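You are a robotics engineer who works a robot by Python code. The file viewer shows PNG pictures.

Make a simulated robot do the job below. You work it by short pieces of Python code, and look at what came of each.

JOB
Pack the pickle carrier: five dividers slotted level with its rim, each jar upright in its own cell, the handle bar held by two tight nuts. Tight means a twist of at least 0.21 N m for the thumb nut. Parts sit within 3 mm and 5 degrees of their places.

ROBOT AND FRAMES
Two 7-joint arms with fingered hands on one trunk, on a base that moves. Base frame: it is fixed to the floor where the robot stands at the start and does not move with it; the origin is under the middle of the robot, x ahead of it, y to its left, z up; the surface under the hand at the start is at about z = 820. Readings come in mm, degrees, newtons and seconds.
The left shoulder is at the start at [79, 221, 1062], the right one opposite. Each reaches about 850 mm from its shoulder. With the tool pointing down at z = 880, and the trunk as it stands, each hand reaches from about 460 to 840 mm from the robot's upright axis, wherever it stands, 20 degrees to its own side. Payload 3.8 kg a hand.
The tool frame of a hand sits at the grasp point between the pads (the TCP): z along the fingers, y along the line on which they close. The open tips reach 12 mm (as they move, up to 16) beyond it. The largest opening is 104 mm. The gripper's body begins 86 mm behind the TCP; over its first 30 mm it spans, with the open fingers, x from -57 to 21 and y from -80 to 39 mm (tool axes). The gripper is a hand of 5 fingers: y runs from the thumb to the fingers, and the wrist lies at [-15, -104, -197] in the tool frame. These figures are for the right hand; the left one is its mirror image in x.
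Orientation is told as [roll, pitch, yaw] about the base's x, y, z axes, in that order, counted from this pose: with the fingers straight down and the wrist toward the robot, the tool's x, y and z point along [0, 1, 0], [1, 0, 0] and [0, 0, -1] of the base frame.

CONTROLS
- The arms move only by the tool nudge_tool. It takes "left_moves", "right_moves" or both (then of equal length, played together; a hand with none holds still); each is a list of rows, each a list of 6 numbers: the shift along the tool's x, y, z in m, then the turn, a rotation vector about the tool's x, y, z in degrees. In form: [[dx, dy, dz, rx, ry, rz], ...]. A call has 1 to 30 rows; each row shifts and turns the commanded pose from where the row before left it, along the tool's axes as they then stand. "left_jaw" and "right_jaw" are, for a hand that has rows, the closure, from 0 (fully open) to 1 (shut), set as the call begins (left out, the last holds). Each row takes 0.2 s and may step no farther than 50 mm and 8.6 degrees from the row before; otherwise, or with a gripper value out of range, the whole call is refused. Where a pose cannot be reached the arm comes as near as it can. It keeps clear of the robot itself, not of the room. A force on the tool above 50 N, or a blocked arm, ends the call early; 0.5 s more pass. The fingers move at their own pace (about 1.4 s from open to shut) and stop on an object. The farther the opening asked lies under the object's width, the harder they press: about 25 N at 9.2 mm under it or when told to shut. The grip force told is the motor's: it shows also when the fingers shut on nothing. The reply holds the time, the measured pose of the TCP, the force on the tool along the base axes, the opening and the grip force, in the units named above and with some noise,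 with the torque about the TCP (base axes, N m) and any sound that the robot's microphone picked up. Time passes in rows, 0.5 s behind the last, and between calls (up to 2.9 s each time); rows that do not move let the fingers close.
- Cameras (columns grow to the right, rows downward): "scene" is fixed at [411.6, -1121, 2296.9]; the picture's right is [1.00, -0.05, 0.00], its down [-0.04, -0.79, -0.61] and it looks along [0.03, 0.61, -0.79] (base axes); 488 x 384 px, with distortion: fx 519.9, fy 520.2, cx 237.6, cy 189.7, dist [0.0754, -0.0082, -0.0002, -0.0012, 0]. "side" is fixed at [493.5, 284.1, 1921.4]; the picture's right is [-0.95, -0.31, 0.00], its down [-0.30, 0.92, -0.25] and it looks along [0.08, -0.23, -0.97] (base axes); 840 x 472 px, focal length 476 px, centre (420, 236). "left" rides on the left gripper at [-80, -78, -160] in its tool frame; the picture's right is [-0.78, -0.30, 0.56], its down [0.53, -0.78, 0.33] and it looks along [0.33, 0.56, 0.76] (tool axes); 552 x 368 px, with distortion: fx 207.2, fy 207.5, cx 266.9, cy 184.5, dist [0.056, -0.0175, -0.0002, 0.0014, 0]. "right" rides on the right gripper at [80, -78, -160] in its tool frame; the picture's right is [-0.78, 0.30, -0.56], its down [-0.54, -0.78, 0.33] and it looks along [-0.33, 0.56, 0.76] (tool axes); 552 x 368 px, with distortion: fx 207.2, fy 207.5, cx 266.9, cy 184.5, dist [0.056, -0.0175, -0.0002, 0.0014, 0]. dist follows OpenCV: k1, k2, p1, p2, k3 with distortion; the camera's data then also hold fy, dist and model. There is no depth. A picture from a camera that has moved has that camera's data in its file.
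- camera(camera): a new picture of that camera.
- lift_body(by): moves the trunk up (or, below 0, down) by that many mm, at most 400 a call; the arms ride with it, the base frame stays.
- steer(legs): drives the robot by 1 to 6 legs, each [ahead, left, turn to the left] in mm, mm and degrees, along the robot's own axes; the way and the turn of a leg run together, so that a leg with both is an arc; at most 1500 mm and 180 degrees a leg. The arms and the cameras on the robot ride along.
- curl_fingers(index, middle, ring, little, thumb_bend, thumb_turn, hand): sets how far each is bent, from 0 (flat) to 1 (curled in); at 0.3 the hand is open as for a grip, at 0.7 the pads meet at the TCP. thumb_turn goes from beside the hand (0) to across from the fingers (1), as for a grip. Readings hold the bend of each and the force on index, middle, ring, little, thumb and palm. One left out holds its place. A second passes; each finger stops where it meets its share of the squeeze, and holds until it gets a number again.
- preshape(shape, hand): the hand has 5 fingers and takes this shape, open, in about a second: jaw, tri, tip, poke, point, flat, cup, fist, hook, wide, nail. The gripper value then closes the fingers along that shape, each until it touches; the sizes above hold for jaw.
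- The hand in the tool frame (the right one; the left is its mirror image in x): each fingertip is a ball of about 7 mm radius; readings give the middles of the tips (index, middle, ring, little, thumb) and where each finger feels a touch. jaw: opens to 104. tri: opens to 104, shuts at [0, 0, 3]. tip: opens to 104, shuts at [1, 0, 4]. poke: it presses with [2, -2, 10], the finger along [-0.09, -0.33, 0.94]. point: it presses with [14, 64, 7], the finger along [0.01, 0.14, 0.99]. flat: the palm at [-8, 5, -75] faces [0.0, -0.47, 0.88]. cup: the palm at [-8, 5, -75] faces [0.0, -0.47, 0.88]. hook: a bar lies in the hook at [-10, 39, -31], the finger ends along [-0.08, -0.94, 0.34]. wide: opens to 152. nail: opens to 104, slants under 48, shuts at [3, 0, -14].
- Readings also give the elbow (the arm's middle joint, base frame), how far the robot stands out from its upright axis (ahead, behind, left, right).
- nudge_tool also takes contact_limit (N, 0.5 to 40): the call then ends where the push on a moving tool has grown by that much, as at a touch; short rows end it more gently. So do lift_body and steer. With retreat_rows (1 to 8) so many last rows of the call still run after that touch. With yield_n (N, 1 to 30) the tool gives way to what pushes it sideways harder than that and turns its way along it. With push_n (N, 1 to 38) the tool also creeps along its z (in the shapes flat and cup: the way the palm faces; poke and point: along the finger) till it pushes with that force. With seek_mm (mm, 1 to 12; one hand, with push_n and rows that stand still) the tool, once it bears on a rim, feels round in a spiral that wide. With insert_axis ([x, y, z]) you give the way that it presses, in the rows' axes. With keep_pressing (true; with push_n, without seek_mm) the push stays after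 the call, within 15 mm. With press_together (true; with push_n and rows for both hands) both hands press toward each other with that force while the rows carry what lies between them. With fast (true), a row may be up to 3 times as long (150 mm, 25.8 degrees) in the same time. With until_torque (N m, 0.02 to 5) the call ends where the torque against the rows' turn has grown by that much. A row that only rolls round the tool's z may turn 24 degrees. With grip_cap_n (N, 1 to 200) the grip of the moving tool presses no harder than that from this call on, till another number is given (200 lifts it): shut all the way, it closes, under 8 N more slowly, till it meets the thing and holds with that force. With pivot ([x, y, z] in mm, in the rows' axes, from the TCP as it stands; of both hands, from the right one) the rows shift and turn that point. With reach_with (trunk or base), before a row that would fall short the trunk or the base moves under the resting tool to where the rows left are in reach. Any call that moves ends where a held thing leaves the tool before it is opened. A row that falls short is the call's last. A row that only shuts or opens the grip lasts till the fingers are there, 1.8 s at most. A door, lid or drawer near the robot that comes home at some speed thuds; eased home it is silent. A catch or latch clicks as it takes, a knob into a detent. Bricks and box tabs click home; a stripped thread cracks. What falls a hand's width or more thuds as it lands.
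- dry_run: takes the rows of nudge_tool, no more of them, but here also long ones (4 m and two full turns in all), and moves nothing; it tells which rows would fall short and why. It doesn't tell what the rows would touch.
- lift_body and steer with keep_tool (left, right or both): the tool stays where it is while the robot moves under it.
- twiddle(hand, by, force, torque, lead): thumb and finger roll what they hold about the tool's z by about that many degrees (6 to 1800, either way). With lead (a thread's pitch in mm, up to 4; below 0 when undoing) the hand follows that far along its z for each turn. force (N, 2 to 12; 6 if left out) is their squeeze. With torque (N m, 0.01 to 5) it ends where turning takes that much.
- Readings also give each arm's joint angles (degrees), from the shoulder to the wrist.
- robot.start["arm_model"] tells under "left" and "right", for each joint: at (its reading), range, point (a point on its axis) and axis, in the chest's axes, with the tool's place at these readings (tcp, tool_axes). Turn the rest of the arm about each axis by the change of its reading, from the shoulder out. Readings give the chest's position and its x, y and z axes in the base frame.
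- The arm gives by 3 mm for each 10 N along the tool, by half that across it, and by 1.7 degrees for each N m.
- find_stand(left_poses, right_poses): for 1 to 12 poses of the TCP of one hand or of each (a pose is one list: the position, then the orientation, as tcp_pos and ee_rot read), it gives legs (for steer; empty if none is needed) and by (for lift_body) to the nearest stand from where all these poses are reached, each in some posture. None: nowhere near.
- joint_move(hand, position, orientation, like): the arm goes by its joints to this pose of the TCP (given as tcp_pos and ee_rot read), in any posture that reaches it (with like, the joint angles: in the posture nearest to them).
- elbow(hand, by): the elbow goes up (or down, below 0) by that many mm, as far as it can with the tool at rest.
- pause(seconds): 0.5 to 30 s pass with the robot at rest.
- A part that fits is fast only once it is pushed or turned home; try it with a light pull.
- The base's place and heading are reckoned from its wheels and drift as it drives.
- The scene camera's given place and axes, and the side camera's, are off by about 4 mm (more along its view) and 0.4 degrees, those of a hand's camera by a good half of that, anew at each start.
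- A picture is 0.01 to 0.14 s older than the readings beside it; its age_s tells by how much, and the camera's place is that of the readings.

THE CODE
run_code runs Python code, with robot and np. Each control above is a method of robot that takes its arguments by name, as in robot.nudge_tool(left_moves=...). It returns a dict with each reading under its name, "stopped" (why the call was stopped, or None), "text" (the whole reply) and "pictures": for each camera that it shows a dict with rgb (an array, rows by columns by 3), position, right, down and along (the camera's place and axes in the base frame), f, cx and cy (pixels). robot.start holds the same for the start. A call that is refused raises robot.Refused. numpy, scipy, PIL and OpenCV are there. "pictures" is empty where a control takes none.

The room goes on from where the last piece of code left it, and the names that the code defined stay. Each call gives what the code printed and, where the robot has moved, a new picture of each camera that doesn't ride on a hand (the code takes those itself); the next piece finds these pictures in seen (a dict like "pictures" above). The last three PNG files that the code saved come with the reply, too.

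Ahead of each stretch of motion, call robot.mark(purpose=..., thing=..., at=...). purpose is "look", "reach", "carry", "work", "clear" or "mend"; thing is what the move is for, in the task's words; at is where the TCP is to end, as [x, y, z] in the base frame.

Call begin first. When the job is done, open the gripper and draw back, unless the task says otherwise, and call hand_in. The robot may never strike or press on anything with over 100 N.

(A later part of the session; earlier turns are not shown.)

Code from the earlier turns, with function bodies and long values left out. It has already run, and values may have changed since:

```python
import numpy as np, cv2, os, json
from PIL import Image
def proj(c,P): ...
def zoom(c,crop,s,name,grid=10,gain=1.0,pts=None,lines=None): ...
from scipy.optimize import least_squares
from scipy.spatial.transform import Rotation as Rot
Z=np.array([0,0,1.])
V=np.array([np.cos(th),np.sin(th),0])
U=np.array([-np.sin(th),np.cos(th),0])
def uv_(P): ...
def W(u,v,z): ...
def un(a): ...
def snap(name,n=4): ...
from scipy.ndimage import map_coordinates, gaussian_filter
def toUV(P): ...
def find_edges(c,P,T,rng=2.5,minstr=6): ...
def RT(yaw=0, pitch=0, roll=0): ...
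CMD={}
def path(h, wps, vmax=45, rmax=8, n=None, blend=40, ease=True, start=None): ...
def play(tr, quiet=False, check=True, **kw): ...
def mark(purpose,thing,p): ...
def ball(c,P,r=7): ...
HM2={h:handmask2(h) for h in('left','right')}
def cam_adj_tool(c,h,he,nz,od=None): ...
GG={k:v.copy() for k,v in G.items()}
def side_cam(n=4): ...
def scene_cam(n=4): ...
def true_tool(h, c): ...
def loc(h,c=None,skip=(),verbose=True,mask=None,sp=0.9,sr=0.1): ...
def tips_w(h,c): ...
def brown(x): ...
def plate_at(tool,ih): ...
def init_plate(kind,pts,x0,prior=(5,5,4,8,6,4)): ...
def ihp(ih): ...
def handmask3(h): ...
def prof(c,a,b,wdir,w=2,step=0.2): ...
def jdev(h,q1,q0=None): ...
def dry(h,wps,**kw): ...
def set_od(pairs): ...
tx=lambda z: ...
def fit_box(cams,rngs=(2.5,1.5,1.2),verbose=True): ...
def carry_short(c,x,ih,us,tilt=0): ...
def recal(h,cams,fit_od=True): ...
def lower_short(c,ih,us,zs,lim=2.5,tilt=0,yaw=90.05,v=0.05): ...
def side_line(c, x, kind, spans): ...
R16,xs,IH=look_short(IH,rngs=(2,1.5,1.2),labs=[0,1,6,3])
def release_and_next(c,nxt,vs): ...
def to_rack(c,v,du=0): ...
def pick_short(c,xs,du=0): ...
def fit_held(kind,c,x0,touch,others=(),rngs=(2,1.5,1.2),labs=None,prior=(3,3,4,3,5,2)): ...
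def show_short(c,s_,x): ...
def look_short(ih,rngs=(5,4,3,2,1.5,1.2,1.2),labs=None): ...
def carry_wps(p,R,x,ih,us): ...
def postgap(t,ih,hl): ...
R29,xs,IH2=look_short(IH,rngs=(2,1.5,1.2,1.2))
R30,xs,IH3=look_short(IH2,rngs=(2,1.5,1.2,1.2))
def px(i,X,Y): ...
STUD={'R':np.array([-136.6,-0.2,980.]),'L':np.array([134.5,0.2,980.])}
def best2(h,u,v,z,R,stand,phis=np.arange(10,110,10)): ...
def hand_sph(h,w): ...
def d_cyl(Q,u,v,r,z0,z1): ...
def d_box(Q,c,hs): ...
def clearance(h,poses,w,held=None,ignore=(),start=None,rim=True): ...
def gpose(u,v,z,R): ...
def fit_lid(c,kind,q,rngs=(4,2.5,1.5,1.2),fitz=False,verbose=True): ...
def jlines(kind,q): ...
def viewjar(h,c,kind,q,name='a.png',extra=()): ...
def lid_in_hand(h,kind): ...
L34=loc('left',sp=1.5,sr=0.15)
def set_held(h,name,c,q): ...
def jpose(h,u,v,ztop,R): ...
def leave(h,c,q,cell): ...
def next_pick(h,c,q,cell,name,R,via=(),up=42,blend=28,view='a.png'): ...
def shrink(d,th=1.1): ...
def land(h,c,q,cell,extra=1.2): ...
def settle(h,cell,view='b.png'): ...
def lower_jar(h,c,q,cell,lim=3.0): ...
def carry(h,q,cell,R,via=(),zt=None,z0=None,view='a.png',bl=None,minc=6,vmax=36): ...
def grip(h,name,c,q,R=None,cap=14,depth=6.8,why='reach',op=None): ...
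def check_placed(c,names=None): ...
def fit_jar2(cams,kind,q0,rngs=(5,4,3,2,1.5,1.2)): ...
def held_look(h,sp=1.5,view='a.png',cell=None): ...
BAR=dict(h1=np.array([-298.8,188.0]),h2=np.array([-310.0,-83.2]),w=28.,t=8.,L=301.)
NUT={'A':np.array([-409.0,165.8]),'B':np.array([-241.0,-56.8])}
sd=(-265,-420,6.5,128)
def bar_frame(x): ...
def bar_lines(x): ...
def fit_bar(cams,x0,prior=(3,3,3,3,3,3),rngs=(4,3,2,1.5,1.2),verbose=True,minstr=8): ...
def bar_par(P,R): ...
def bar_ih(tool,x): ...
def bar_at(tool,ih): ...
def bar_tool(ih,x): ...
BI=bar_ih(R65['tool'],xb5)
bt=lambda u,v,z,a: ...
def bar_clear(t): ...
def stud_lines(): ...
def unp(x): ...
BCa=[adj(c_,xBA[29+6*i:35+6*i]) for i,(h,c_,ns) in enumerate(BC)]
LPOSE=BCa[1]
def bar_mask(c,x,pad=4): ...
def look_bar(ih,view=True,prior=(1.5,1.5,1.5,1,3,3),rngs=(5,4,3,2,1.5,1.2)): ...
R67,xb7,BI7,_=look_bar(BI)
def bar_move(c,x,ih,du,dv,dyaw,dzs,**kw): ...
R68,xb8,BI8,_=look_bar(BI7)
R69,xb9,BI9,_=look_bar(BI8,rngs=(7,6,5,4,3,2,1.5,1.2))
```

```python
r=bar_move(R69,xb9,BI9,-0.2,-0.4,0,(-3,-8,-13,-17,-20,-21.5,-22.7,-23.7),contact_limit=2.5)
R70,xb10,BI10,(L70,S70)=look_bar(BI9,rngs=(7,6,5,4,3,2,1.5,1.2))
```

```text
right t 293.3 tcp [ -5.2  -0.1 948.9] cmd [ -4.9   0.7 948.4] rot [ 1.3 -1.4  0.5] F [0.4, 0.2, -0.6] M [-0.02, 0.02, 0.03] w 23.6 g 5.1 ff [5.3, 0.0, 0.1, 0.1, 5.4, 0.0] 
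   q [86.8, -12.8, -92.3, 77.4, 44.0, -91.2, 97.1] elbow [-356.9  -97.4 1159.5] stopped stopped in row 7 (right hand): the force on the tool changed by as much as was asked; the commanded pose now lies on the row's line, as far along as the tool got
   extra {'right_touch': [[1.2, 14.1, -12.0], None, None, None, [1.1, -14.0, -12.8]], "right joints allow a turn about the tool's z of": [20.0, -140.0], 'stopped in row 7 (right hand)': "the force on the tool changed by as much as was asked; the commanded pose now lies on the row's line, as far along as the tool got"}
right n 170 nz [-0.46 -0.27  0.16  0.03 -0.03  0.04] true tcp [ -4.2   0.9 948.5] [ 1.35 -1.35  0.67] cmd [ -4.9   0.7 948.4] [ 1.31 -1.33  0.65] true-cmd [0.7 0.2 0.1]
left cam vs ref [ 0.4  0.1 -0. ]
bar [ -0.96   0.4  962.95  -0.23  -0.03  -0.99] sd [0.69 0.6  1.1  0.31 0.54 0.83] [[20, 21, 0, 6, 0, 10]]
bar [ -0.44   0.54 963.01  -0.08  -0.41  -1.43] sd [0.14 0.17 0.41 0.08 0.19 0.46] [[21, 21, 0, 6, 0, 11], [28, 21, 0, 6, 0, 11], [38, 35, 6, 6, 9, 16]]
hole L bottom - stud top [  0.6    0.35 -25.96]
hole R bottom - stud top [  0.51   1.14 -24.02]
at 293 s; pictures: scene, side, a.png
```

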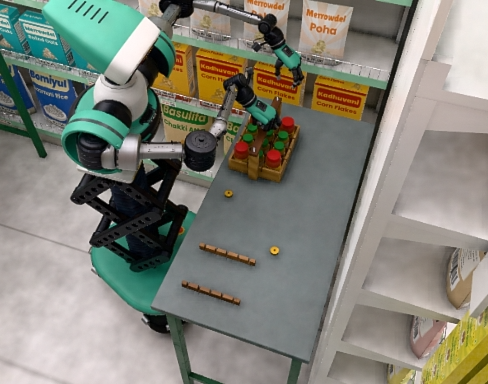

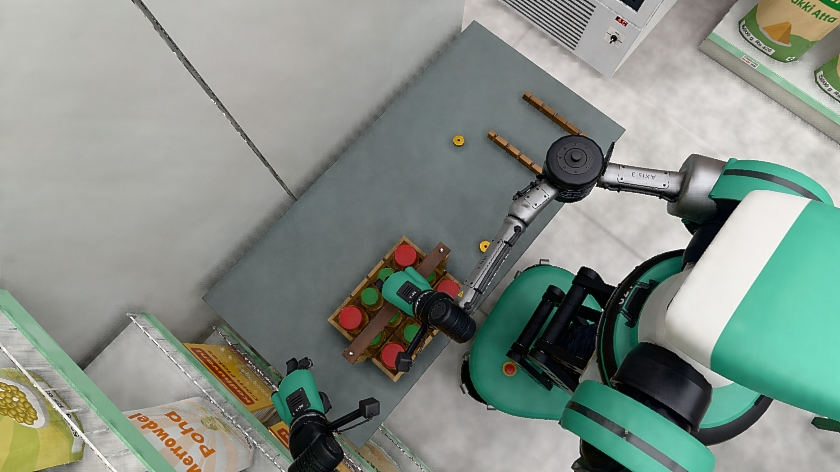

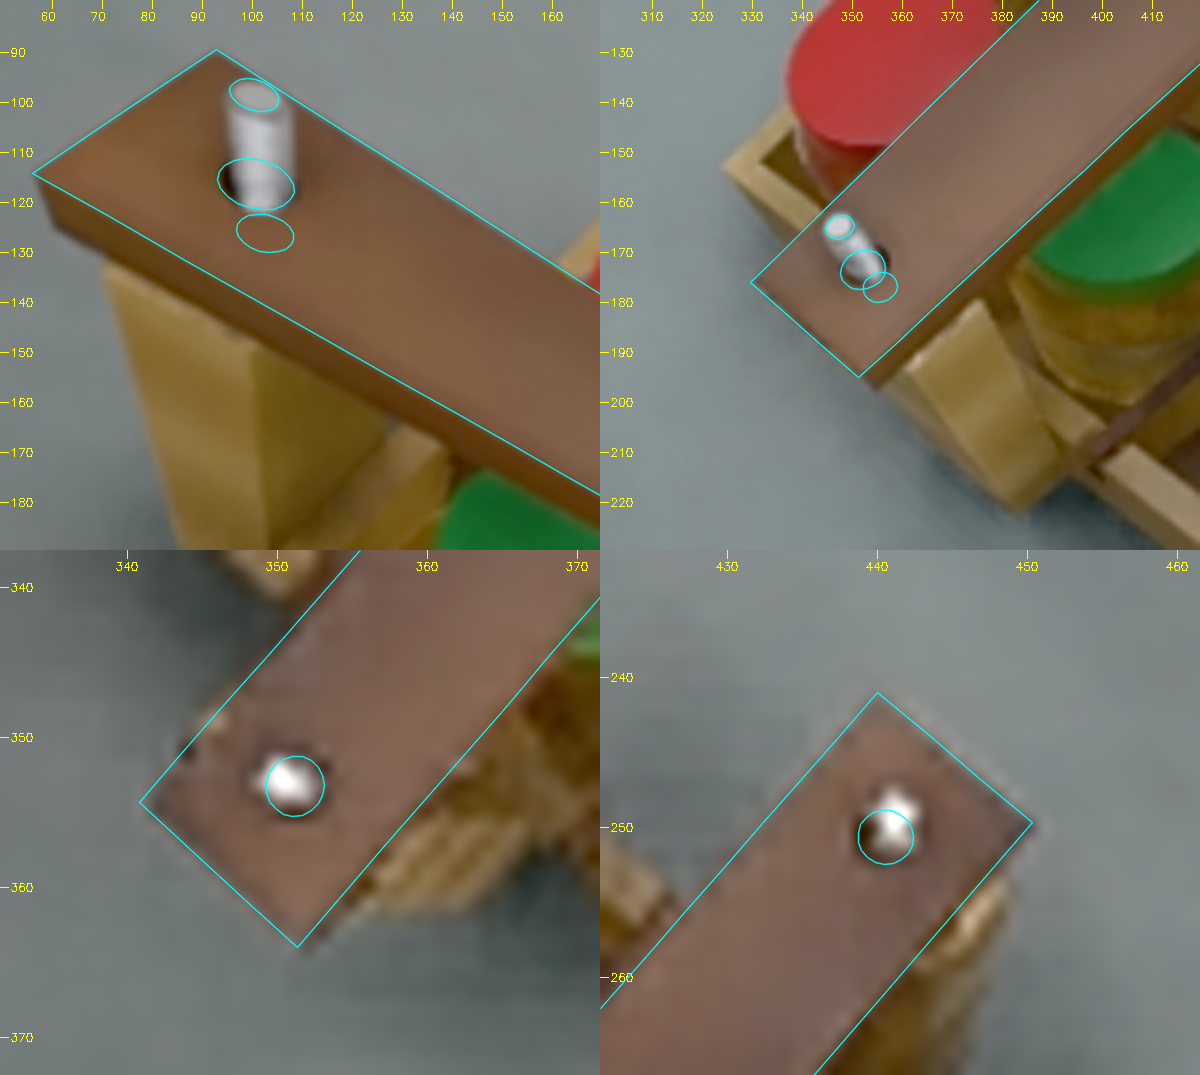

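```python
ims=[]
for c_,k in [(R30,'R'),(R29,'R'),(L34,'L'),(R70,'L'),(R16,'L')]:
    s=STUD[k]; P=W(s[0],s[1],0); d=np.array(c_['position'])-P; d[2]=0; d=un(d); side=np.cross(Z,d)
    # unroll the side facing the camera
    zz=np.arange(982,950,-0.04); aa=np.radians(np.linspace(-70,70,200)); A_,Z_=np.meshgrid(aa,zz)
    Q=P+3*(np.cos(A_)[...,None]*d+np.sin(A_)[...,None]*side)+Z_[...,None]*Z
    uv=proj(c_,Q.reshape(-1,3)).reshape(A_.shape+(2,)).astype(np.float32); im=cv2.remap(c_['rgb'],uv[...,0],uv[...,1],cv2.INTER_CUBIC).astype(float)
    im=np.clip((im-60)*1.7,0,255).astype(np.uint8).copy()
    for z in range(952,982,2): y=int((982-z)/0.04); cv2.line(im,(0,y),(10,y),(255,255,0),1); cv2.putText(im,str(z),(12,y+4),0,0.38,(255,255,0),1)
    ims.append(im)
Image.fromarray(np.hstack(ims)).save('a.png')
zoom(L34,(340,80,480,220),8,'b.png',gain=1.0)
```

```text
at 293 s; pictures: a.png, b.png
```

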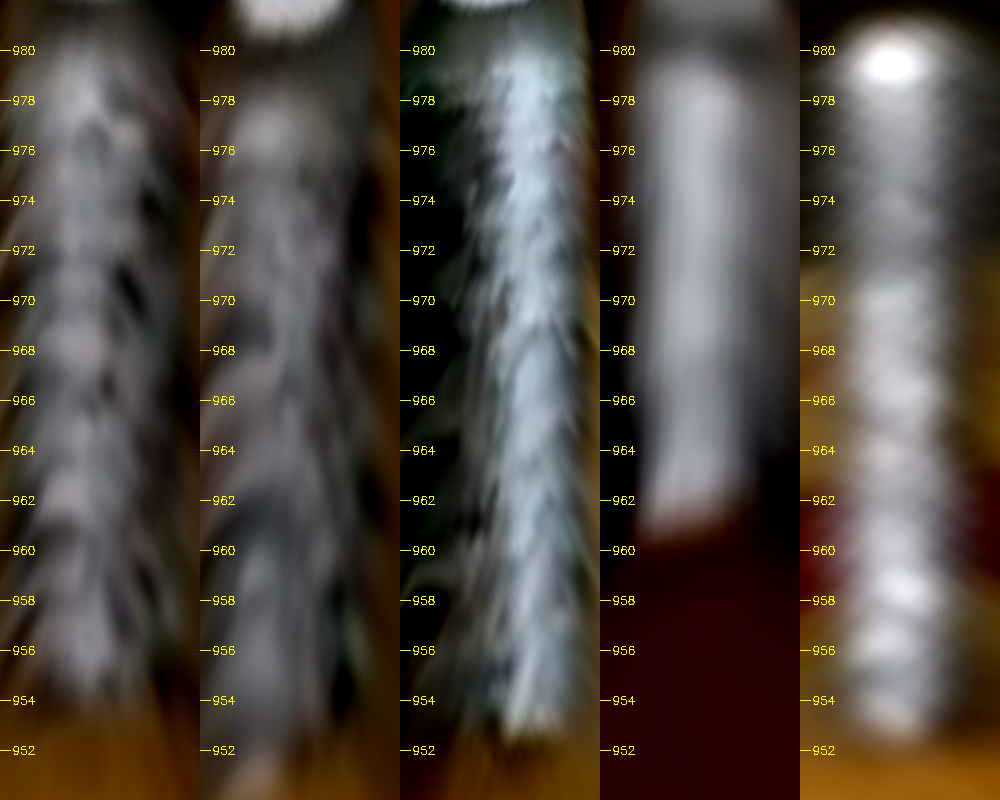

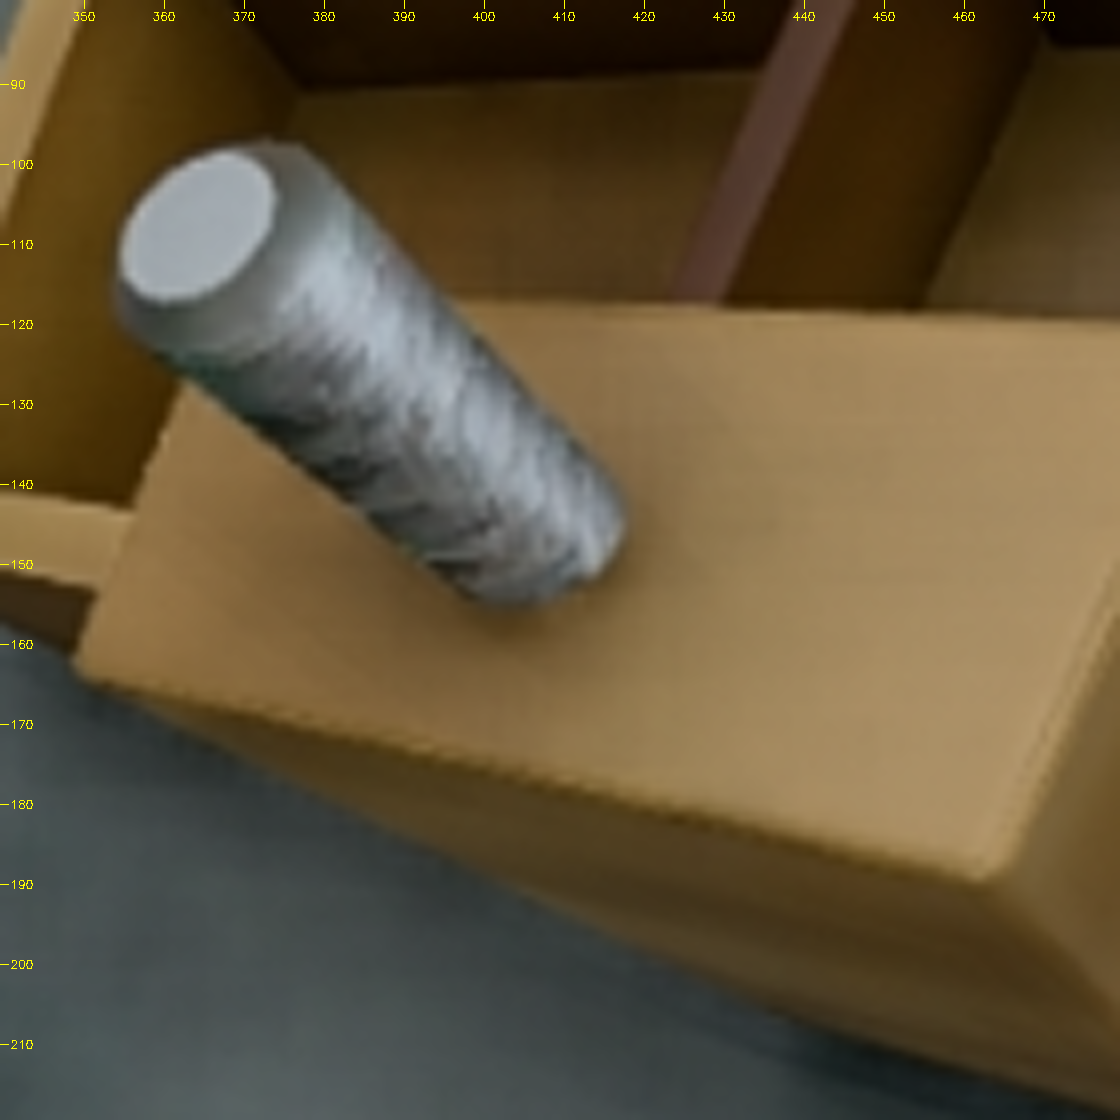

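```python
CMD['right']=list(R70['tool']); p,R0=CMD['right']; RN=RT(-1.3)
PMr=np.array([2.0,-0.8,-14.4])
tg=W(*NUT['A'],843)-RN@PMr
t=path('right',[(p+[0,0,48],R0),(W(-150,75,992),RT(0)),(tg+[0,0,45],RN),(tg,RN)],vmax=45,blend=[30,60,30]); print(len(t),clearance('right',t[1:],27,start=t[0]))
mark('clear','handle bar',p); r=play({'right':[(p,R0)]},quiet=True,right_jaw=0.625); print(r['right_grip_width'],r['right_finger forces']); assert r['right_grip_width']>35
mark('reach','thumb nut',tg-[0,0,15]); r=play({'right':t})
L71=loc('left',c=snap('left',6),mask=HM2['left']|bar_mask(dict(LPOSE),xb10,7),sp=1.5,sr=0.15); S71=side_cam(8); C71=scene_cam(8)
xb11=fit_bar([L71,S71],np.r_[-1,0.3,961,0,0,0],prior=(1.5,1.5,2,1,1,2),rngs=(3,2,1.5,1.2))
def nut_lines(x,th=8.7):
    # x: u,v,z(top),yaw of a flat's normal, lean toward U, lean toward V
    P,R=nut_frame(x); a=np.radians(np.arange(11)*36+18); b=np.linspace(0,2*np.pi,20)
    return [np.c_[14.85*np.sin(a),14.85*np.cos(a),0*a+z]@R.T+P for z in(0,-th)]+[np.c_[3.4*np.cos(b),3.4*np.sin(b),0*b]@R.T+P]
def nut_frame(x):
    a=np.radians(x[3]); ey=np.sin(a)*U+np.cos(a)*V; R=np.c_[np.cross(ey,Z),ey,Z]
    return W(*x[:3]),Rot.from_rotvec(np.cross(Z,np.radians(x[4])*U+np.radians(x[5])*V)).as_matrix()@R
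def yellow(x): return (x[...,0]>1.0*x[...,1])&(x[...,1]>0.62*x[...,0])&(x[...,2]<0.42*x[...,1])
def fit_nut(cams,x0,prior=(3,3,1,10,0.05,0.05),rngs=(4,3,2,1.5,1.2),th=8.7,hole=True,verbose=True):
    x=np.array(x0,float); x0=x.copy()
    k=np.repeat(np.arange(10),3); s=np.tile([-2.6,0,2.6],10); a=np.radians(k*36); N=np.c_[np.sin(a),np.cos(a),0*a]; T=np.c_[np.cos(a),-np.sin(a),0*a]; b=np.linspace(0,2*np.pi,14,endpoint=False)
    for rng in rngs:
        obs=[]; P,R=nut_frame(x)
        for c in cams:
            cc=dict(c); cc.pop('mask',None); f32=gaussian_filter(c['rgb'].astype(np.float32),(0.5,0.5,0)); cc['f32']=f32; H,Wd=f32.shape[:2]
            smp=lambda q:f32[np.clip(np.round(q[:,1]).astype(int),0,H-1),np.clip(np.round(q[:,0]).astype(int),0,Wd-1)]
            vd=un(R.T@(np.array(c['position'])-P)); f=N@vd; LP=N*14.12+T*s[:,None]; LP[f>0,2]=-th
            e,n,ok,_=find_edges(cc,LP@R.T+P,T@R.T,rng); ok&=yellow(smp(e+1.8*n))!=yellow(smp(e-1.8*n)); ok&=np.abs(f)>0.03
            obs.append((c,LP[ok],e[ok],n[ok],1.0))
            if hole:
                HP=np.c_[3.4*np.cos(b),3.4*np.sin(b),0*b]; e,n,ok,_=find_edges(cc,HP@R.T+P,np.c_[-np.sin(b),np.cos(b),0*b]@R.T,min(rng,2)); obs.append((c,HP[ok],e[ok],n[ok],1.0))
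        def fr(y):
            P,R=nut_frame(y); r=np.concatenate([np.einsum('ij,ij->i',proj(c,LP@R.T+P)-e,n)/0.3 for c,LP,e,n,w in obs if len(LP)]+[np.zeros(1)])
            return np.r_[np.sign(r)*np.sqrt(np.log1p(r*r))*.7,(y-x0)/np.array(prior)]
        so=least_squares(fr,x); x=so.x
    if verbose: print('nut',np.round(x,2),'sd',np.round(np.sqrt(np.diag(np.linalg.inv(so.jac.T@so.jac))),2),[len(o[1]) for o in obs])
    return x
R71=loc('right',sp=1.5,sr=0.15); xn=fit_nut([R71],np.r_[NUT['A'],828.7,-1.3,0,0])
tp=tips_w('right',R71)[[0,4]]; print('tips - nut',np.round(toUV(tp)-xn[:3],1))
zoom(R71,(205,170,315,280),9,'a.png',gain=1.4,lines=nut_lines(xn)+[ball(R71,t) for t in tp])
zoom(L71,(300,0,552,230),4.5,'b.png',gain=1.6,lines=bar_lines(xb11)+stud_lines())
```

```text
14 [('hand-postR', 26.8), ('hand-G3', 56.4), ('hand-G7', 57.2), ('hand-G2', 57.5)]
37.7 [0.0, 0.0, 0.1, 0.1, 0.0, 0.0]
right t 298.1 tcp [-412.5  163.3  827.7] cmd [-411.   166.6  828.6] rot [-0.3  0.2 -0.9] F [-0.9, 0.4, 0.2] M [0.0, -0.03, -0.01] w 37.7 g 0.0 ff [0.1, 0.0, 0.0, 0.0, 0.0, 0.0] 
   q [76.7, 50.6, -95.2, 96.5, 38.7, -56.0, 72.7] elbow [-664.3 -137.3 1131.5] stopped None
   extra {"right joints allow a turn about the tool's z of": [120.0, -40.0]}
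left n 143 nz [-1.38  0.98 -0.12 -0.    0.08 -0.03] true tcp [217.9   8.9 988.3] [  0.08  -0.26 -14.67] cmd [217.2   8.5 988.9] [  0.01  -0.32 -14.72] true-cmd [ 0.7  0.4 -0.6]
bar [ -0.67   0.19 961.83  -0.21  -0.29   0.33] sd [0.42 0.21 1.39 0.14 0.91 1.85] [[0, 0, 0, 0, 0, 0], [49, 50, 6, 6, 9, 14]]
right n 0 nz [0. 0. 0. 0. 0. 0.] true tcp [-411.3  163.2  828.3] [-0.17  0.23 -1.1 ] cmd [-411.   166.6  828.6] [ 0.   0.  -1.3] true-cmd [-0.2 -3.4 -0.3]
nut [-409.81  166.47  827.98   -1.49   -0.      0.  ] sd [0.36 0.36 0.7  2.56 0.05 0.05] [28, 14]
tips - nut [[ -1.2  22.   13.1]
 [ -0.1 -30.9  15.8]]
at 298 s; pictures: scene, side, a.png, b.png
```

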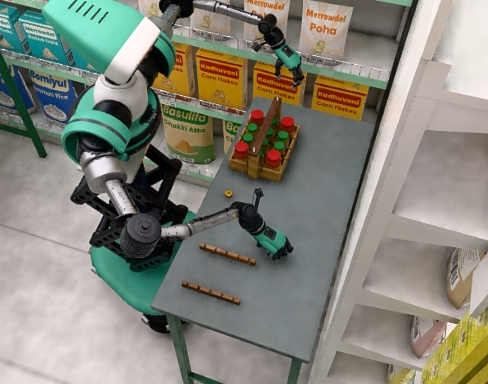

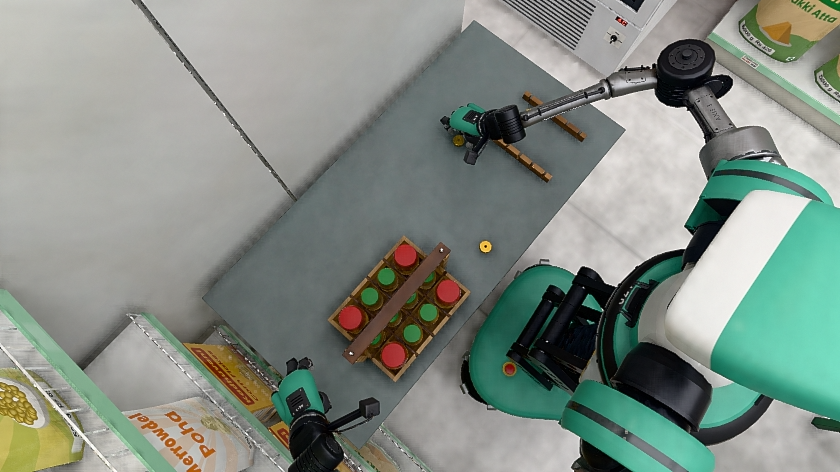

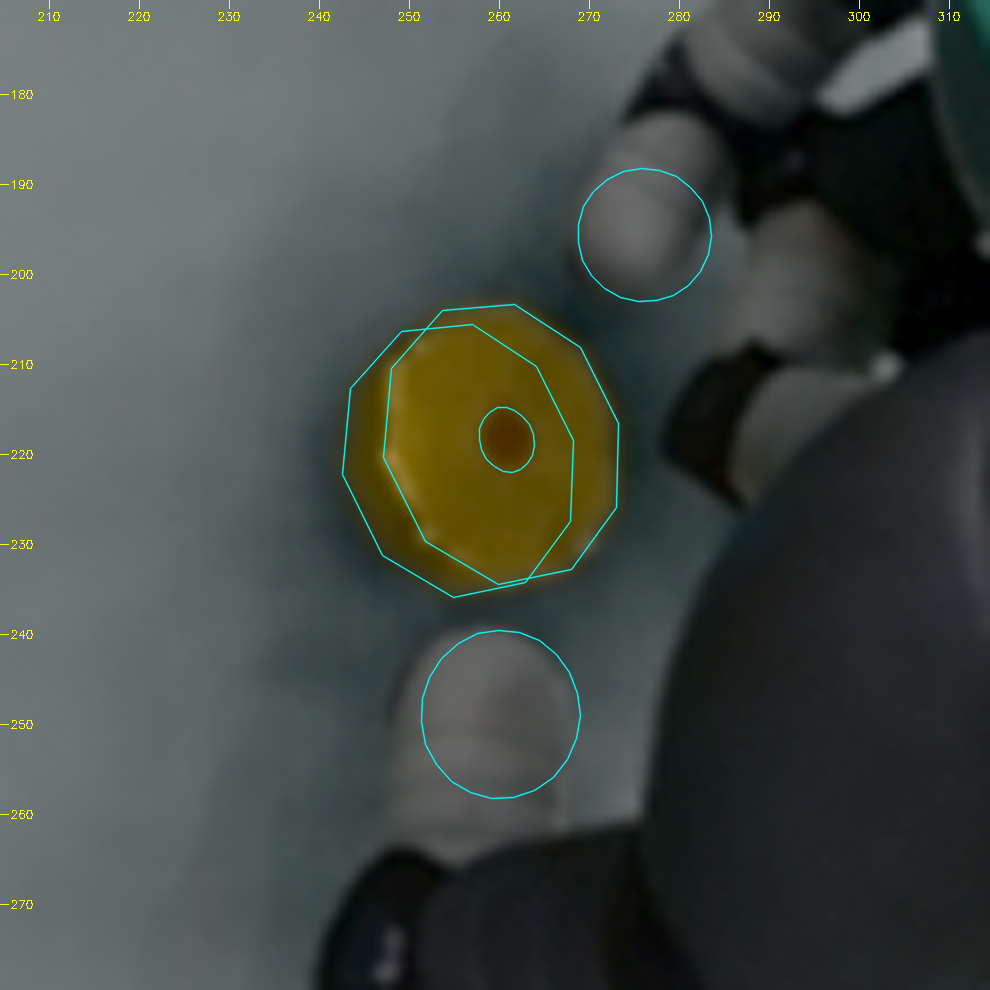

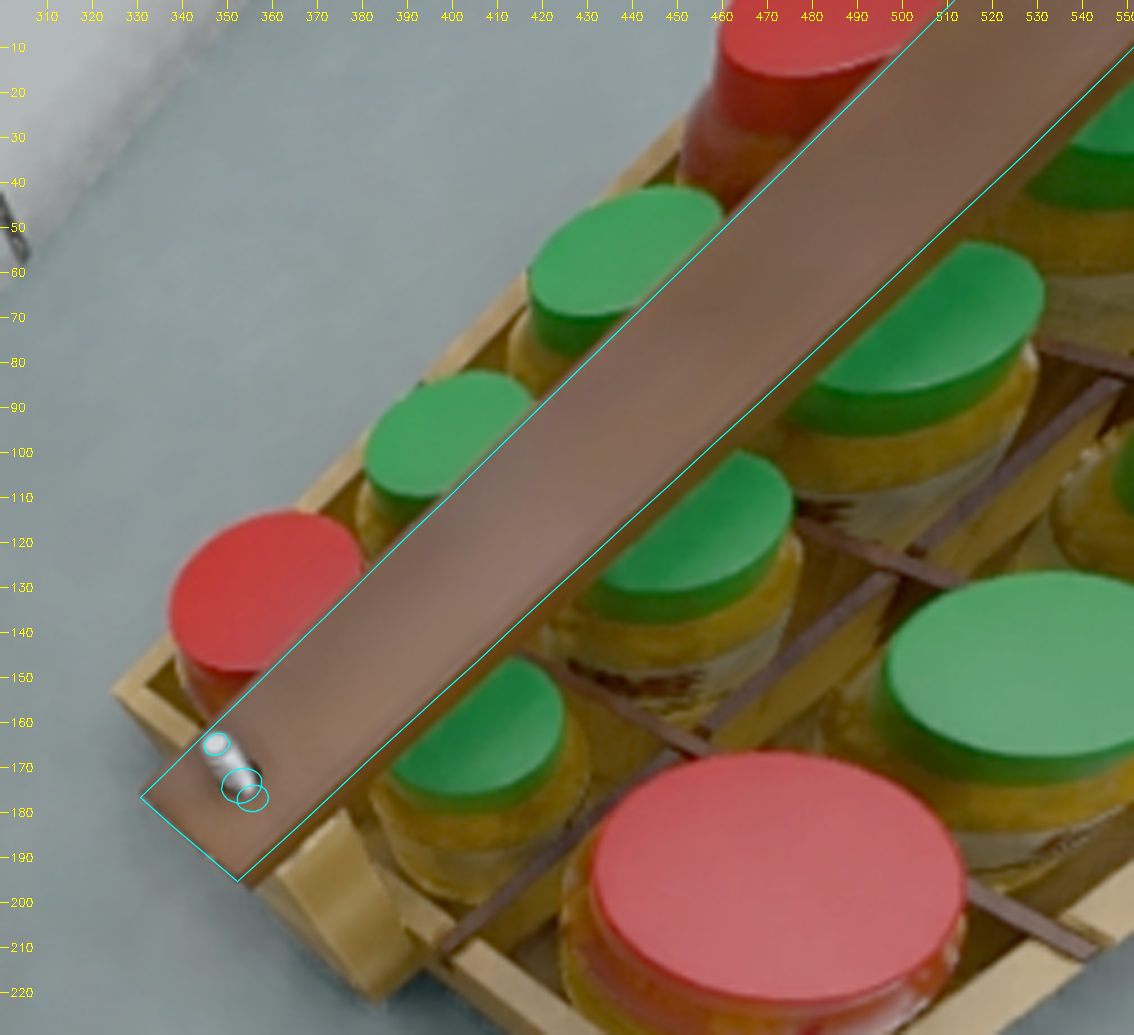

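```python
nut_lines.__defaults__=(8.0,); fit_nut.__defaults__=((3,3,1,10,0.05,0.05),(4,3,2,1.5,1.2),8.0,True,True)
PMr=np.array([2.3,-0.8,-14.4])
def nut_down(h,c,xn,PM,k=0.85):
    CMD[h]=list(c['tool']); p0,R0=CMD[h]; R=RT(xn[3]); tg=W(xn[0],xn[1],xn[2]+1.6)-R@PM; d=tg-p0; d[:2]*=k; print('corr',np.round([d@U,d@V,d[2]],1))
    mark('reach','thumb nut',tg-[0,0,3])
    r=play({h:[(p0+d*[a,a,b],R) for a,b in((.8,.15),(1,.5),(1,.85),(1,1))]},quiet=True); print(r[h+'_wrist_force'],r[h+'_finger forces'])
    r=play({h:[CMD[h]]*6},push_n=3,quiet=True); print('push',r[h+'_wrist_force'],r[h+'_mean force'],r[h+'_finger forces'],r.get(h+'_touch'))
    c2=loc(h,sp=1.5,sr=0.15); x2=fit_nut([c2],xn); tp=tips_w(h,c2)[[0,4]]; P,R=nut_frame(x2); print('tips in nut frame',np.round((tp-P)@R,1))
    zoom(c2,(210,170,320,280),9,'a.png',gain=1.4,lines=nut_lines(x2)+[ball(c2,t) for t in tp]); return c2,x2
R72,xn2=nut_down('right',R71,xn,PMr)
```

```text
corr [ -0.7   3.4 -13.1]
[-0.3, -0.1, -0.3] [0.0, 0.0, 0.0, 0.0, 0.0, 0.0]
push [0.1, -0.3, 4.6] [-0.22, -0.44, 2.07] [2.7, 0.0, 0.0, 0.0, 0.8, 0.0] [[4.6, 23.6, -6.7], None, None, None, [-0.4, -26.7, -6.8]]
right n 0 nz [0. 0. 0. 0. 0. 0.] true tcp [-412.8  171.4  812.9] [ 0.01 -0.42 -1.47] cmd [-413.7  171.1  812.9] [ 0.01 -0.42 -1.44] true-cmd [0.9 0.2 0. ]
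nut [-410.04  167.51  828.68   -2.75   -0.      0.  ] sd [0.38 0.34 0.68 2.69 0.05 0.05] [24, 11]
tips in nut frame [[  0.   30.7  -1.5]
 [  0.4 -23.1  -0.1]]
at 301 s; pictures: scene, side, a.png
```

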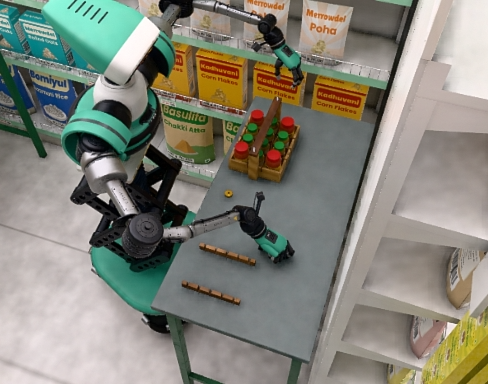

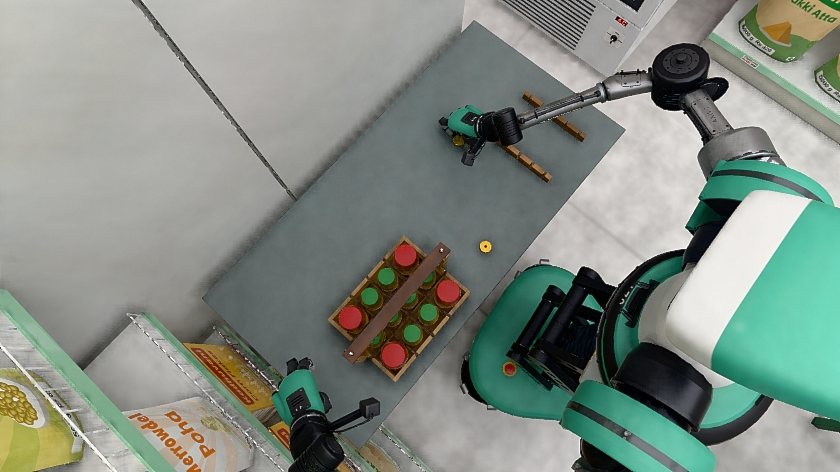

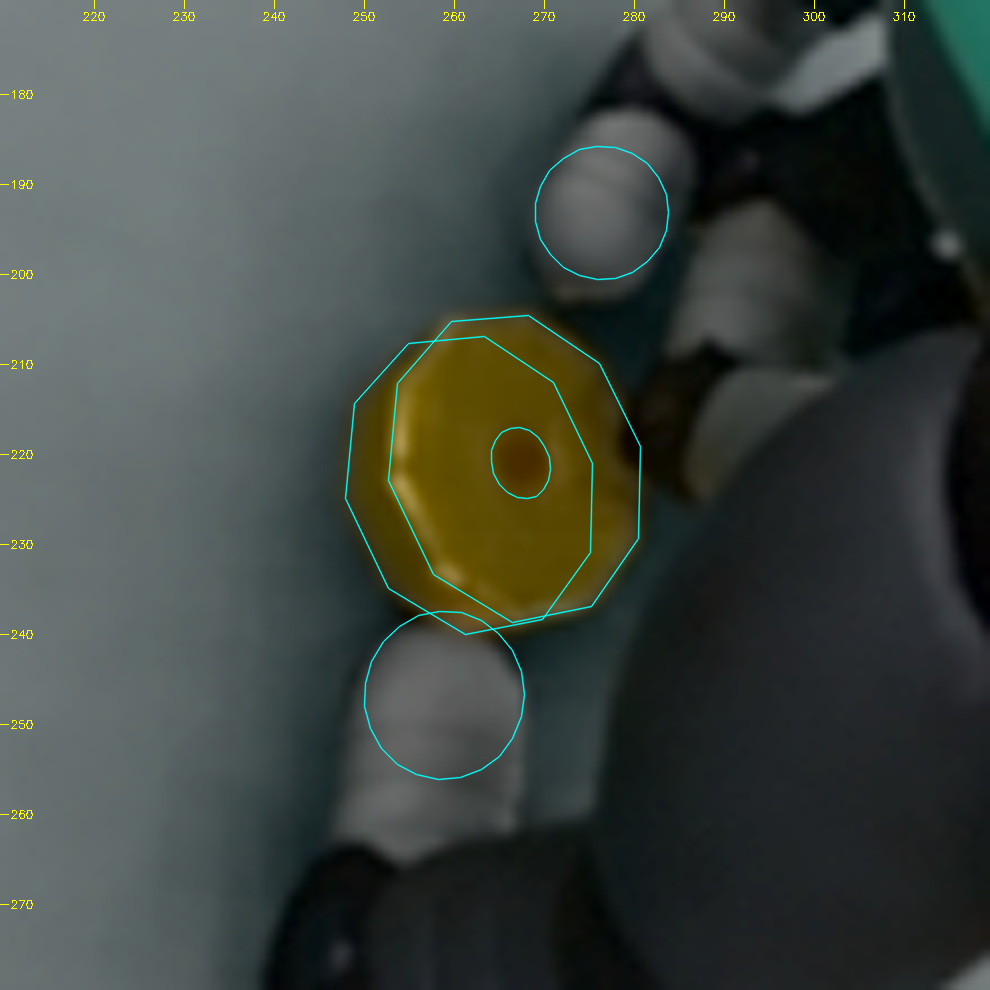

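```python
def nut_par(P,R):
    q=toUV(P)[0]; up=R[:,2]; lu,lv=np.degrees([np.arctan2(up@U,up[2]),np.arctan2(up@V,up[2])]); ey=R[:,1]
    return np.r_[q,np.degrees(np.arctan2(ey@U,ey@V)),lu,lv]
def nut_ih(tool,x): P,R=nut_frame(x); return tool[1].T@(P-tool[0]),tool[1].T@R
def nut_at(tool,ih): return nut_par(tool[0]+tool[1]@ih[0],tool[1]@ih[1])
def nut_tool(ih,x): P,R=nut_frame(x); Rt=R@ih[1].T; return P-Rt@ih[0],Rt
def nut_view(h,c,x,extra=(),name='a.png'):
    zoom(c,(210,170,320,280) if h=='right' else (214,170,324,280),9,name,gain=1.5,lines=nut_lines(x)+[ball(c,t) for t in tips_w(h,c)[[0,4]]]+list(extra))
def nut_grab(h,xn,dest):
    r=play({h:[CMD[h]]*3},push_n=3,grip_cap_n=5,**{h+'_jaw':1.0}); print(r[h+'_fingertips'][0],r[h+'_fingertips'][4])
    assert 20<r[h+'_grip_width']<30
    c=loc(h,sp=1.5,sr=0.15,verbose=False); tp=tips_w(h,c)[[0,4]]; m=toUV(tp.mean(0))[0]
    x=fit_nut([c],np.r_[m[:2],828.2,xn[3],0,0],prior=(2,2,1,10,.05,.05)); ih=nut_ih(c['tool'],x); print('in hand',np.round(ih[0],1))
    CMD[h]=list(c['tool']); p0,R=CMD[h]; mark('carry','thumb nut',nut_tool(ih,dest)[0])
    r=play({h:[(p0+[0,0,z],R) for z in(6,14,22,30)]}); assert not r['stopped']
    c=loc(h,sp=1.5,sr=0.15,verbose=False); x=fit_nut([c],nut_at(c['tool'],ih),prior=(1.5,1.5,1,8,5,5)); ih=nut_ih(c['tool'],x); print('in hand',np.round(ih[0],1))
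    nut_view(h,c,x); return c,x,ih
R73,xn3,NI=nut_grab('right',xn2,[-136.6,-0.2,987,30,0,0])
```

```text
right t 301.8 tcp [-413.7  168.4  812.4] cmd [-413.3  170.6  812.4] rot [-0.1 -0.2 -1.6] F [-0.2, 0.3, 1.1] M [0.02, 0.0, -0.02] w 25.2 g 4.9 ff [3.7, 0.1, 0.0, 0.0, 3.5, 0.0] 
   q [74.9, 49.1, -95.1, 93.6, 36.9, -54.3, 73.8] elbow [-658.9 -140.  1123.7] stopped None
   extra {'left_mean force': [0.06, 0.06, 0.08], 'right_mean force': [0.34, -0.37, 2.85], 'right_touch': [[5.4, 14.2, -12.4], None, None, None, [2.2, -16.6, -12.3]], "right joints allow a turn about the tool's z of": [120.0, -30.0]}
[3.1, 19.5, -14.2] [3.1, -20.2, -15.3]
nut [-409.33  170.83  828.94   -2.94    0.     -0.  ] sd [0.39 0.38 0.7  2.89 0.05 0.05] [22, 14]
in hand [  3.1  -0.  -16.5]
right t 303.0 tcp [-414.   168.2  843.5] cmd [-412.4  170.9  842.4] rot [-0.1 -0.3 -1.6] F [0.5, -0.2, -0.7] M [0.02, -0.02, 0.03] w 24.1 g 3.0 ff [2.8, 0.0, 0.0, 0.0, 2.9, 0.1] 
   q [77.1, 50.9, -93.5, 96.8, 39.6, -57.3, 71.7] elbow [-663.  -140.4 1134.2] stopped None
   extra {'right_touch': [[4.3, 13.0, -14.2], None, None, None, [2.0, -14.7, -14.4]], "right joints allow a turn about the tool's z of": [120.0, -120.0]}
nut [-408.5   167.96  857.14    2.69   -3.03   -4.23] sd [0.37 0.41 0.77 2.64 1.89 1.8 ] [24, 13]
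in hand [  3.2  -0.4 -15.7]
at 303 s; pictures: scene, side, a.png
```

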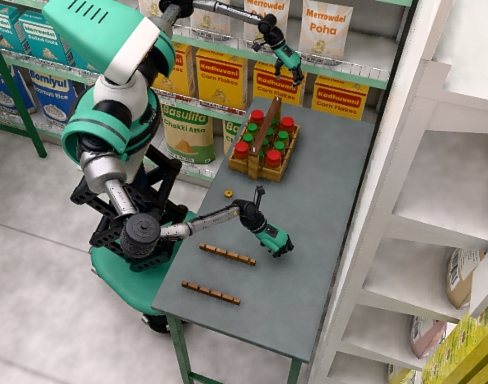

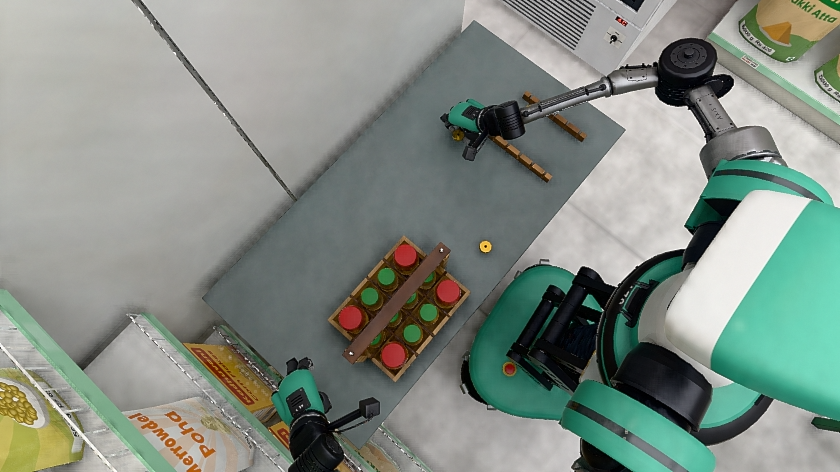

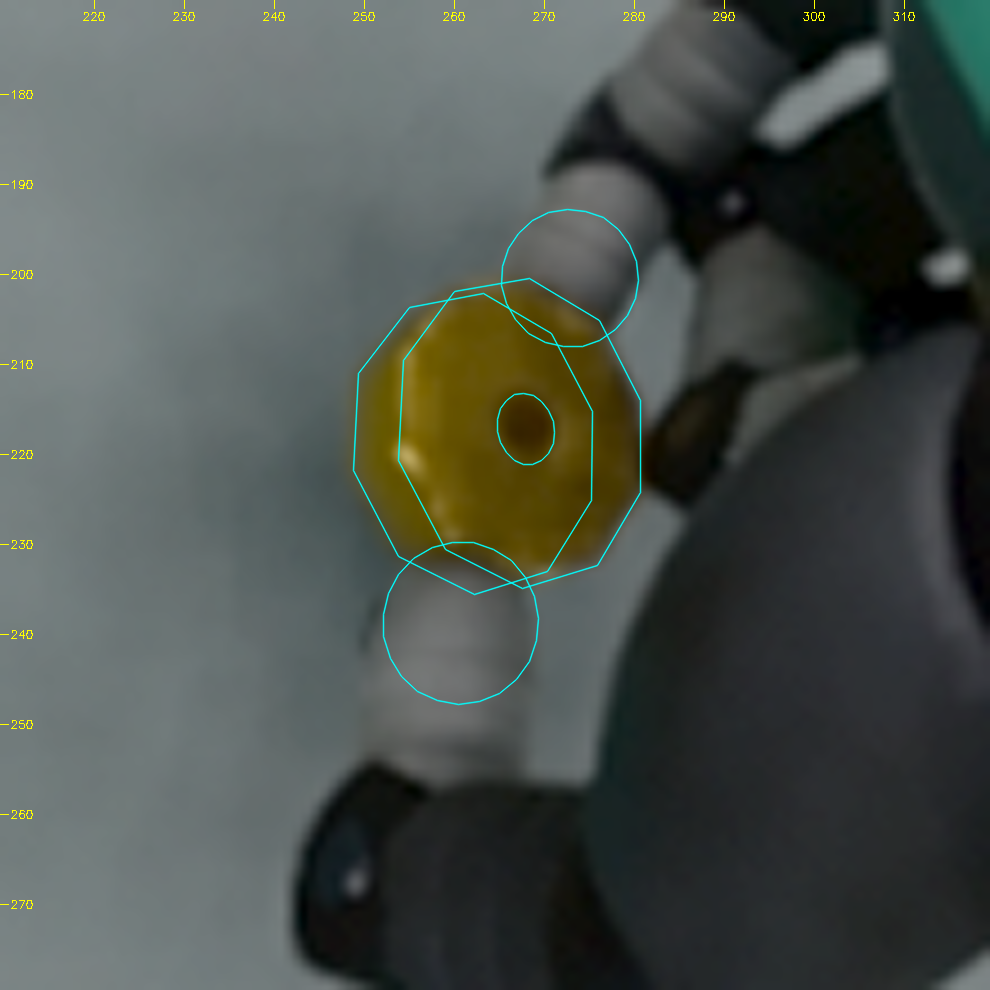

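```python
for y in(8,0,-20,-40): print(y,best2('right',-138.5,0,952,RT(y),sd))
CMD['right']=list(R73['tool']); p0,R0=CMD['right']; RS=RT(6)
def nut_tp(h,ih,u,v,z,R): return (W(u,v,z)-R@ih[0],R)
wp=[nut_tp('right',NI,-225,45,925,RT(2)),nut_tp('right',NI,-190,12,1008,RT(5)),nut_tp('right',NI,-136.6,-0.2,1008,RS),nut_tp('right',NI,-136.6,-0.2,996,RS)]
wp=[nut_tp('right',NI,-235,52,935,RT(2))]+wp[1:]
t=path('right',wp,vmax=34,blend=[70,30,10]); print(len(t),[uv_(T[0]).astype(int).tolist() for T in t])
mark('carry','thumb nut',nut_tp('right',NI,-136.6,-0.2,987,RS)[0]); r=play({'right':t}); assert not r['stopped']
def look_nut(h,ih,k,prior=(1.5,1.5,1,8,4,4),rngs=(4,3,2,1.5,1.2),n=8):
    raw=snap(h,n); c0=cam_adj_tool(raw,h,GG[h],np.zeros(6),GG['od'])
    c=loc(h,c=raw,mask=HM2[h]|bar_mask(c0,xb11),sp=1.5,sr=0.15); x=fit_nut([c],nut_at(c['tool'],ih),prior=prior,rngs=rngs); ih2=nut_ih(c['tool'],x); P,R=nut_frame(x)
    print('in hand',np.round(ih2[0],1),'bottom of hole - stud top',np.round(toUV(P-8*R[:,2])[0]-STUD[k],2))
    nut_view(h,c,x,extra=stud_lines()+bar_lines(xb11)); return c,x,ih2
R74,xn4,NI4=look_nut('right',NI,'R')
```

```text
8 (403, 31, [10, 20, 30, 40, 50, 60, 70, 80, 90, 100])
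0 (412, 26, [10, 20, 50, 60, 70, 80, 90, 100])
-20 (442, 15, [80, 90, 100])
-40 (478, 7, [100])
13 [[-399, 159, 847], [-373, 143, 858], [-348, 126, 869], [-323, 109, 881], [-297, 92, 892], [-273, 75, 904], [-249, 59, 919], [-228, 43, 938], [-211, 29, 962], [-192, 15, 984], [-163, 5, 992], [-141, 1, 989], [-139, 0, 980]]
right t 306.0 tcp [-140.9   -0.4  982.5] cmd [-139.7    0.5  980.3] rot [0.3 0.1 5.6] F [0.0, 0.5, -0.8] M [0.01, 0.0, -0.01] w 24.0 g 2.9 ff [2.7, 0.0, 0.0, 0.0, 2.8, 0.1] 
   q [87.0, 14.8, -86.8, 109.7, 46.0, -96.0, 92.0] elbow [-494.7  -71.5 1161.7] stopped None
   extra {'right_touch': [[4.2, 13.8, -14.3], None, None, None, [2.1, -14.5, -15.1]], "right joints allow a turn about the tool's z of": [100.0, -230.0]}
right n 184 nz [-0.96  0.22 -0.3   0.04  0.02 -0.02] true tcp [-138.9   -0.3  981.5] [ 0.15 -0.    5.64] cmd [-139.7    0.5  980.3] [0. 0. 6.] true-cmd [ 0.8 -0.8  1.2]
nut [-135.73   -0.76  996.9     6.24   -4.07   -2.04] sd [0.39 0.49 0.78 3.55 1.83 1.86] [13, 9]
in hand [  3.2  -0.1 -15.4] bottom of hole - stud top [ 1.44 -0.27  8.92]
at 306 s; pictures: scene, side, a.png
```

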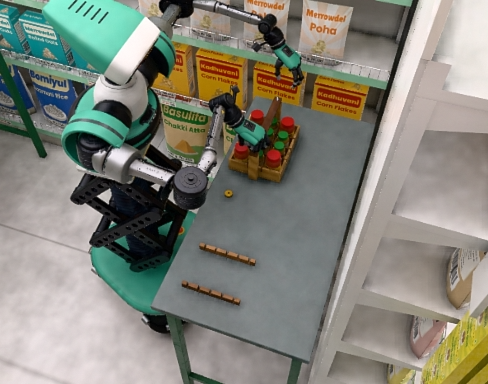

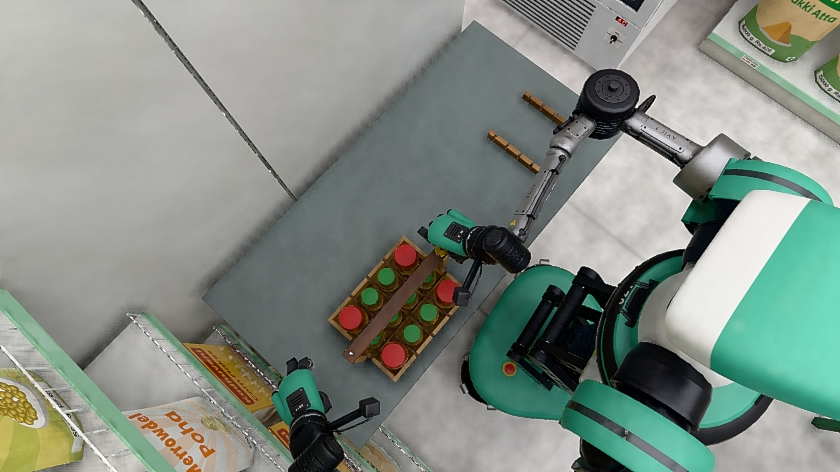

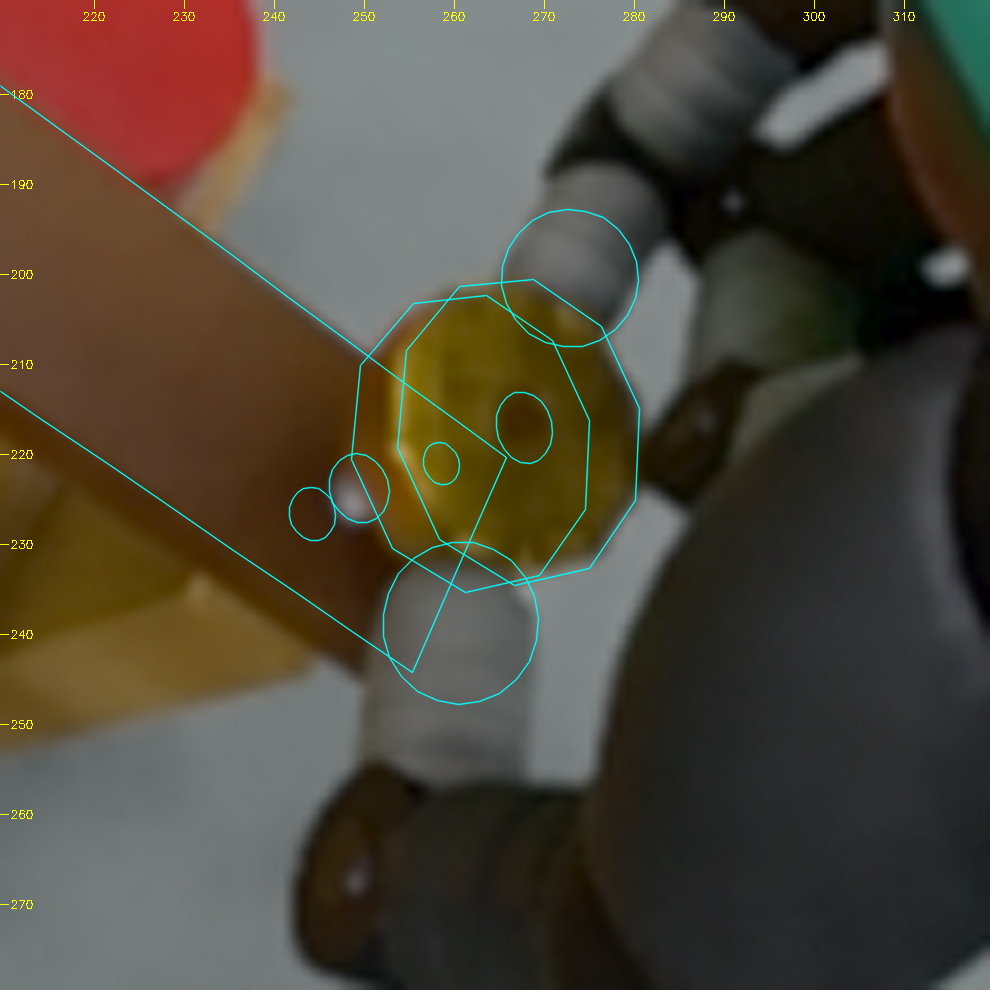

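```python
def nut_move(h,c,du,dv,dzs,**kw):
    CMD[h]=list(c['tool']); p0,R=CMD[h]; d=du*U+dv*V
    return play({h:[(p0+d*min(1,(i+1)/max(1,min(2,len(dzs)-1)))+[0,0,dz],R) for i,dz in enumerate(dzs)]},**kw)
r=nut_move('right',R74,-0.9,0.3,(-2,-4.5,-6))
R75,xn5,NI5=look_nut('right',NI4,'R')
S75=side_cam(10); C75=scene_cam(10)
a=zoom(S75,(425,235,460,270),16,None,gain=1.5,lines=nut_lines(xn5)); qq=proj(C75,W(*xn5[:3]))[0].astype(int); b=zoom(C75,(qq[0]-17,qq[1]-15,qq[0]+18,qq[1]+20),16,None,gain=1.5,lines=nut_lines(xn5))
Image.fromarray(np.hstack([a,b])).save('b.png')
```

```text
right t 307.0 tcp [-142.9    1.5  974.6] cmd [-139.8   -0.   975.5] rot [0.3 0.  5.7] F [-0.2, -0.1, 0.3] M [0.0, 0.0, 0.01] w 24.0 g 3.5 ff [2.6, 0.0, 0.0, 0.1, 2.9, 0.1] 
   q [86.4, 15.4, -87.3, 109.9, 45.3, -95.2, 92.0] elbow [-494.1  -72.8 1155.6] stopped None
   extra {'right_touch': [[3.6, 13.6, -14.2], None, None, None, [1.9, -15.0, -15.2]], "right joints allow a turn about the tool's z of": [100.0, -230.0]}
right n 178 nz [-1.11  0.35  1.01 -0.01 -0.05 -0.01] true tcp [-140.8    1.3  974.9] [0.28 0.05 5.75] cmd [-139.8   -0.   975.5] [ 0.15 -0.    5.64] true-cmd [-1.   1.3 -0.6]
nut [-137.85    0.77  990.03    5.6    -4.73   -3.81] sd [0.43 0.51 0.76 2.87 2.56 2.12] [18, 2]
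in hand [  3.   -0.3 -15.1] bottom of hole - stud top [-0.6   1.5   2.08]
at 307 s; pictures: scene, side, a.png, b.png
```

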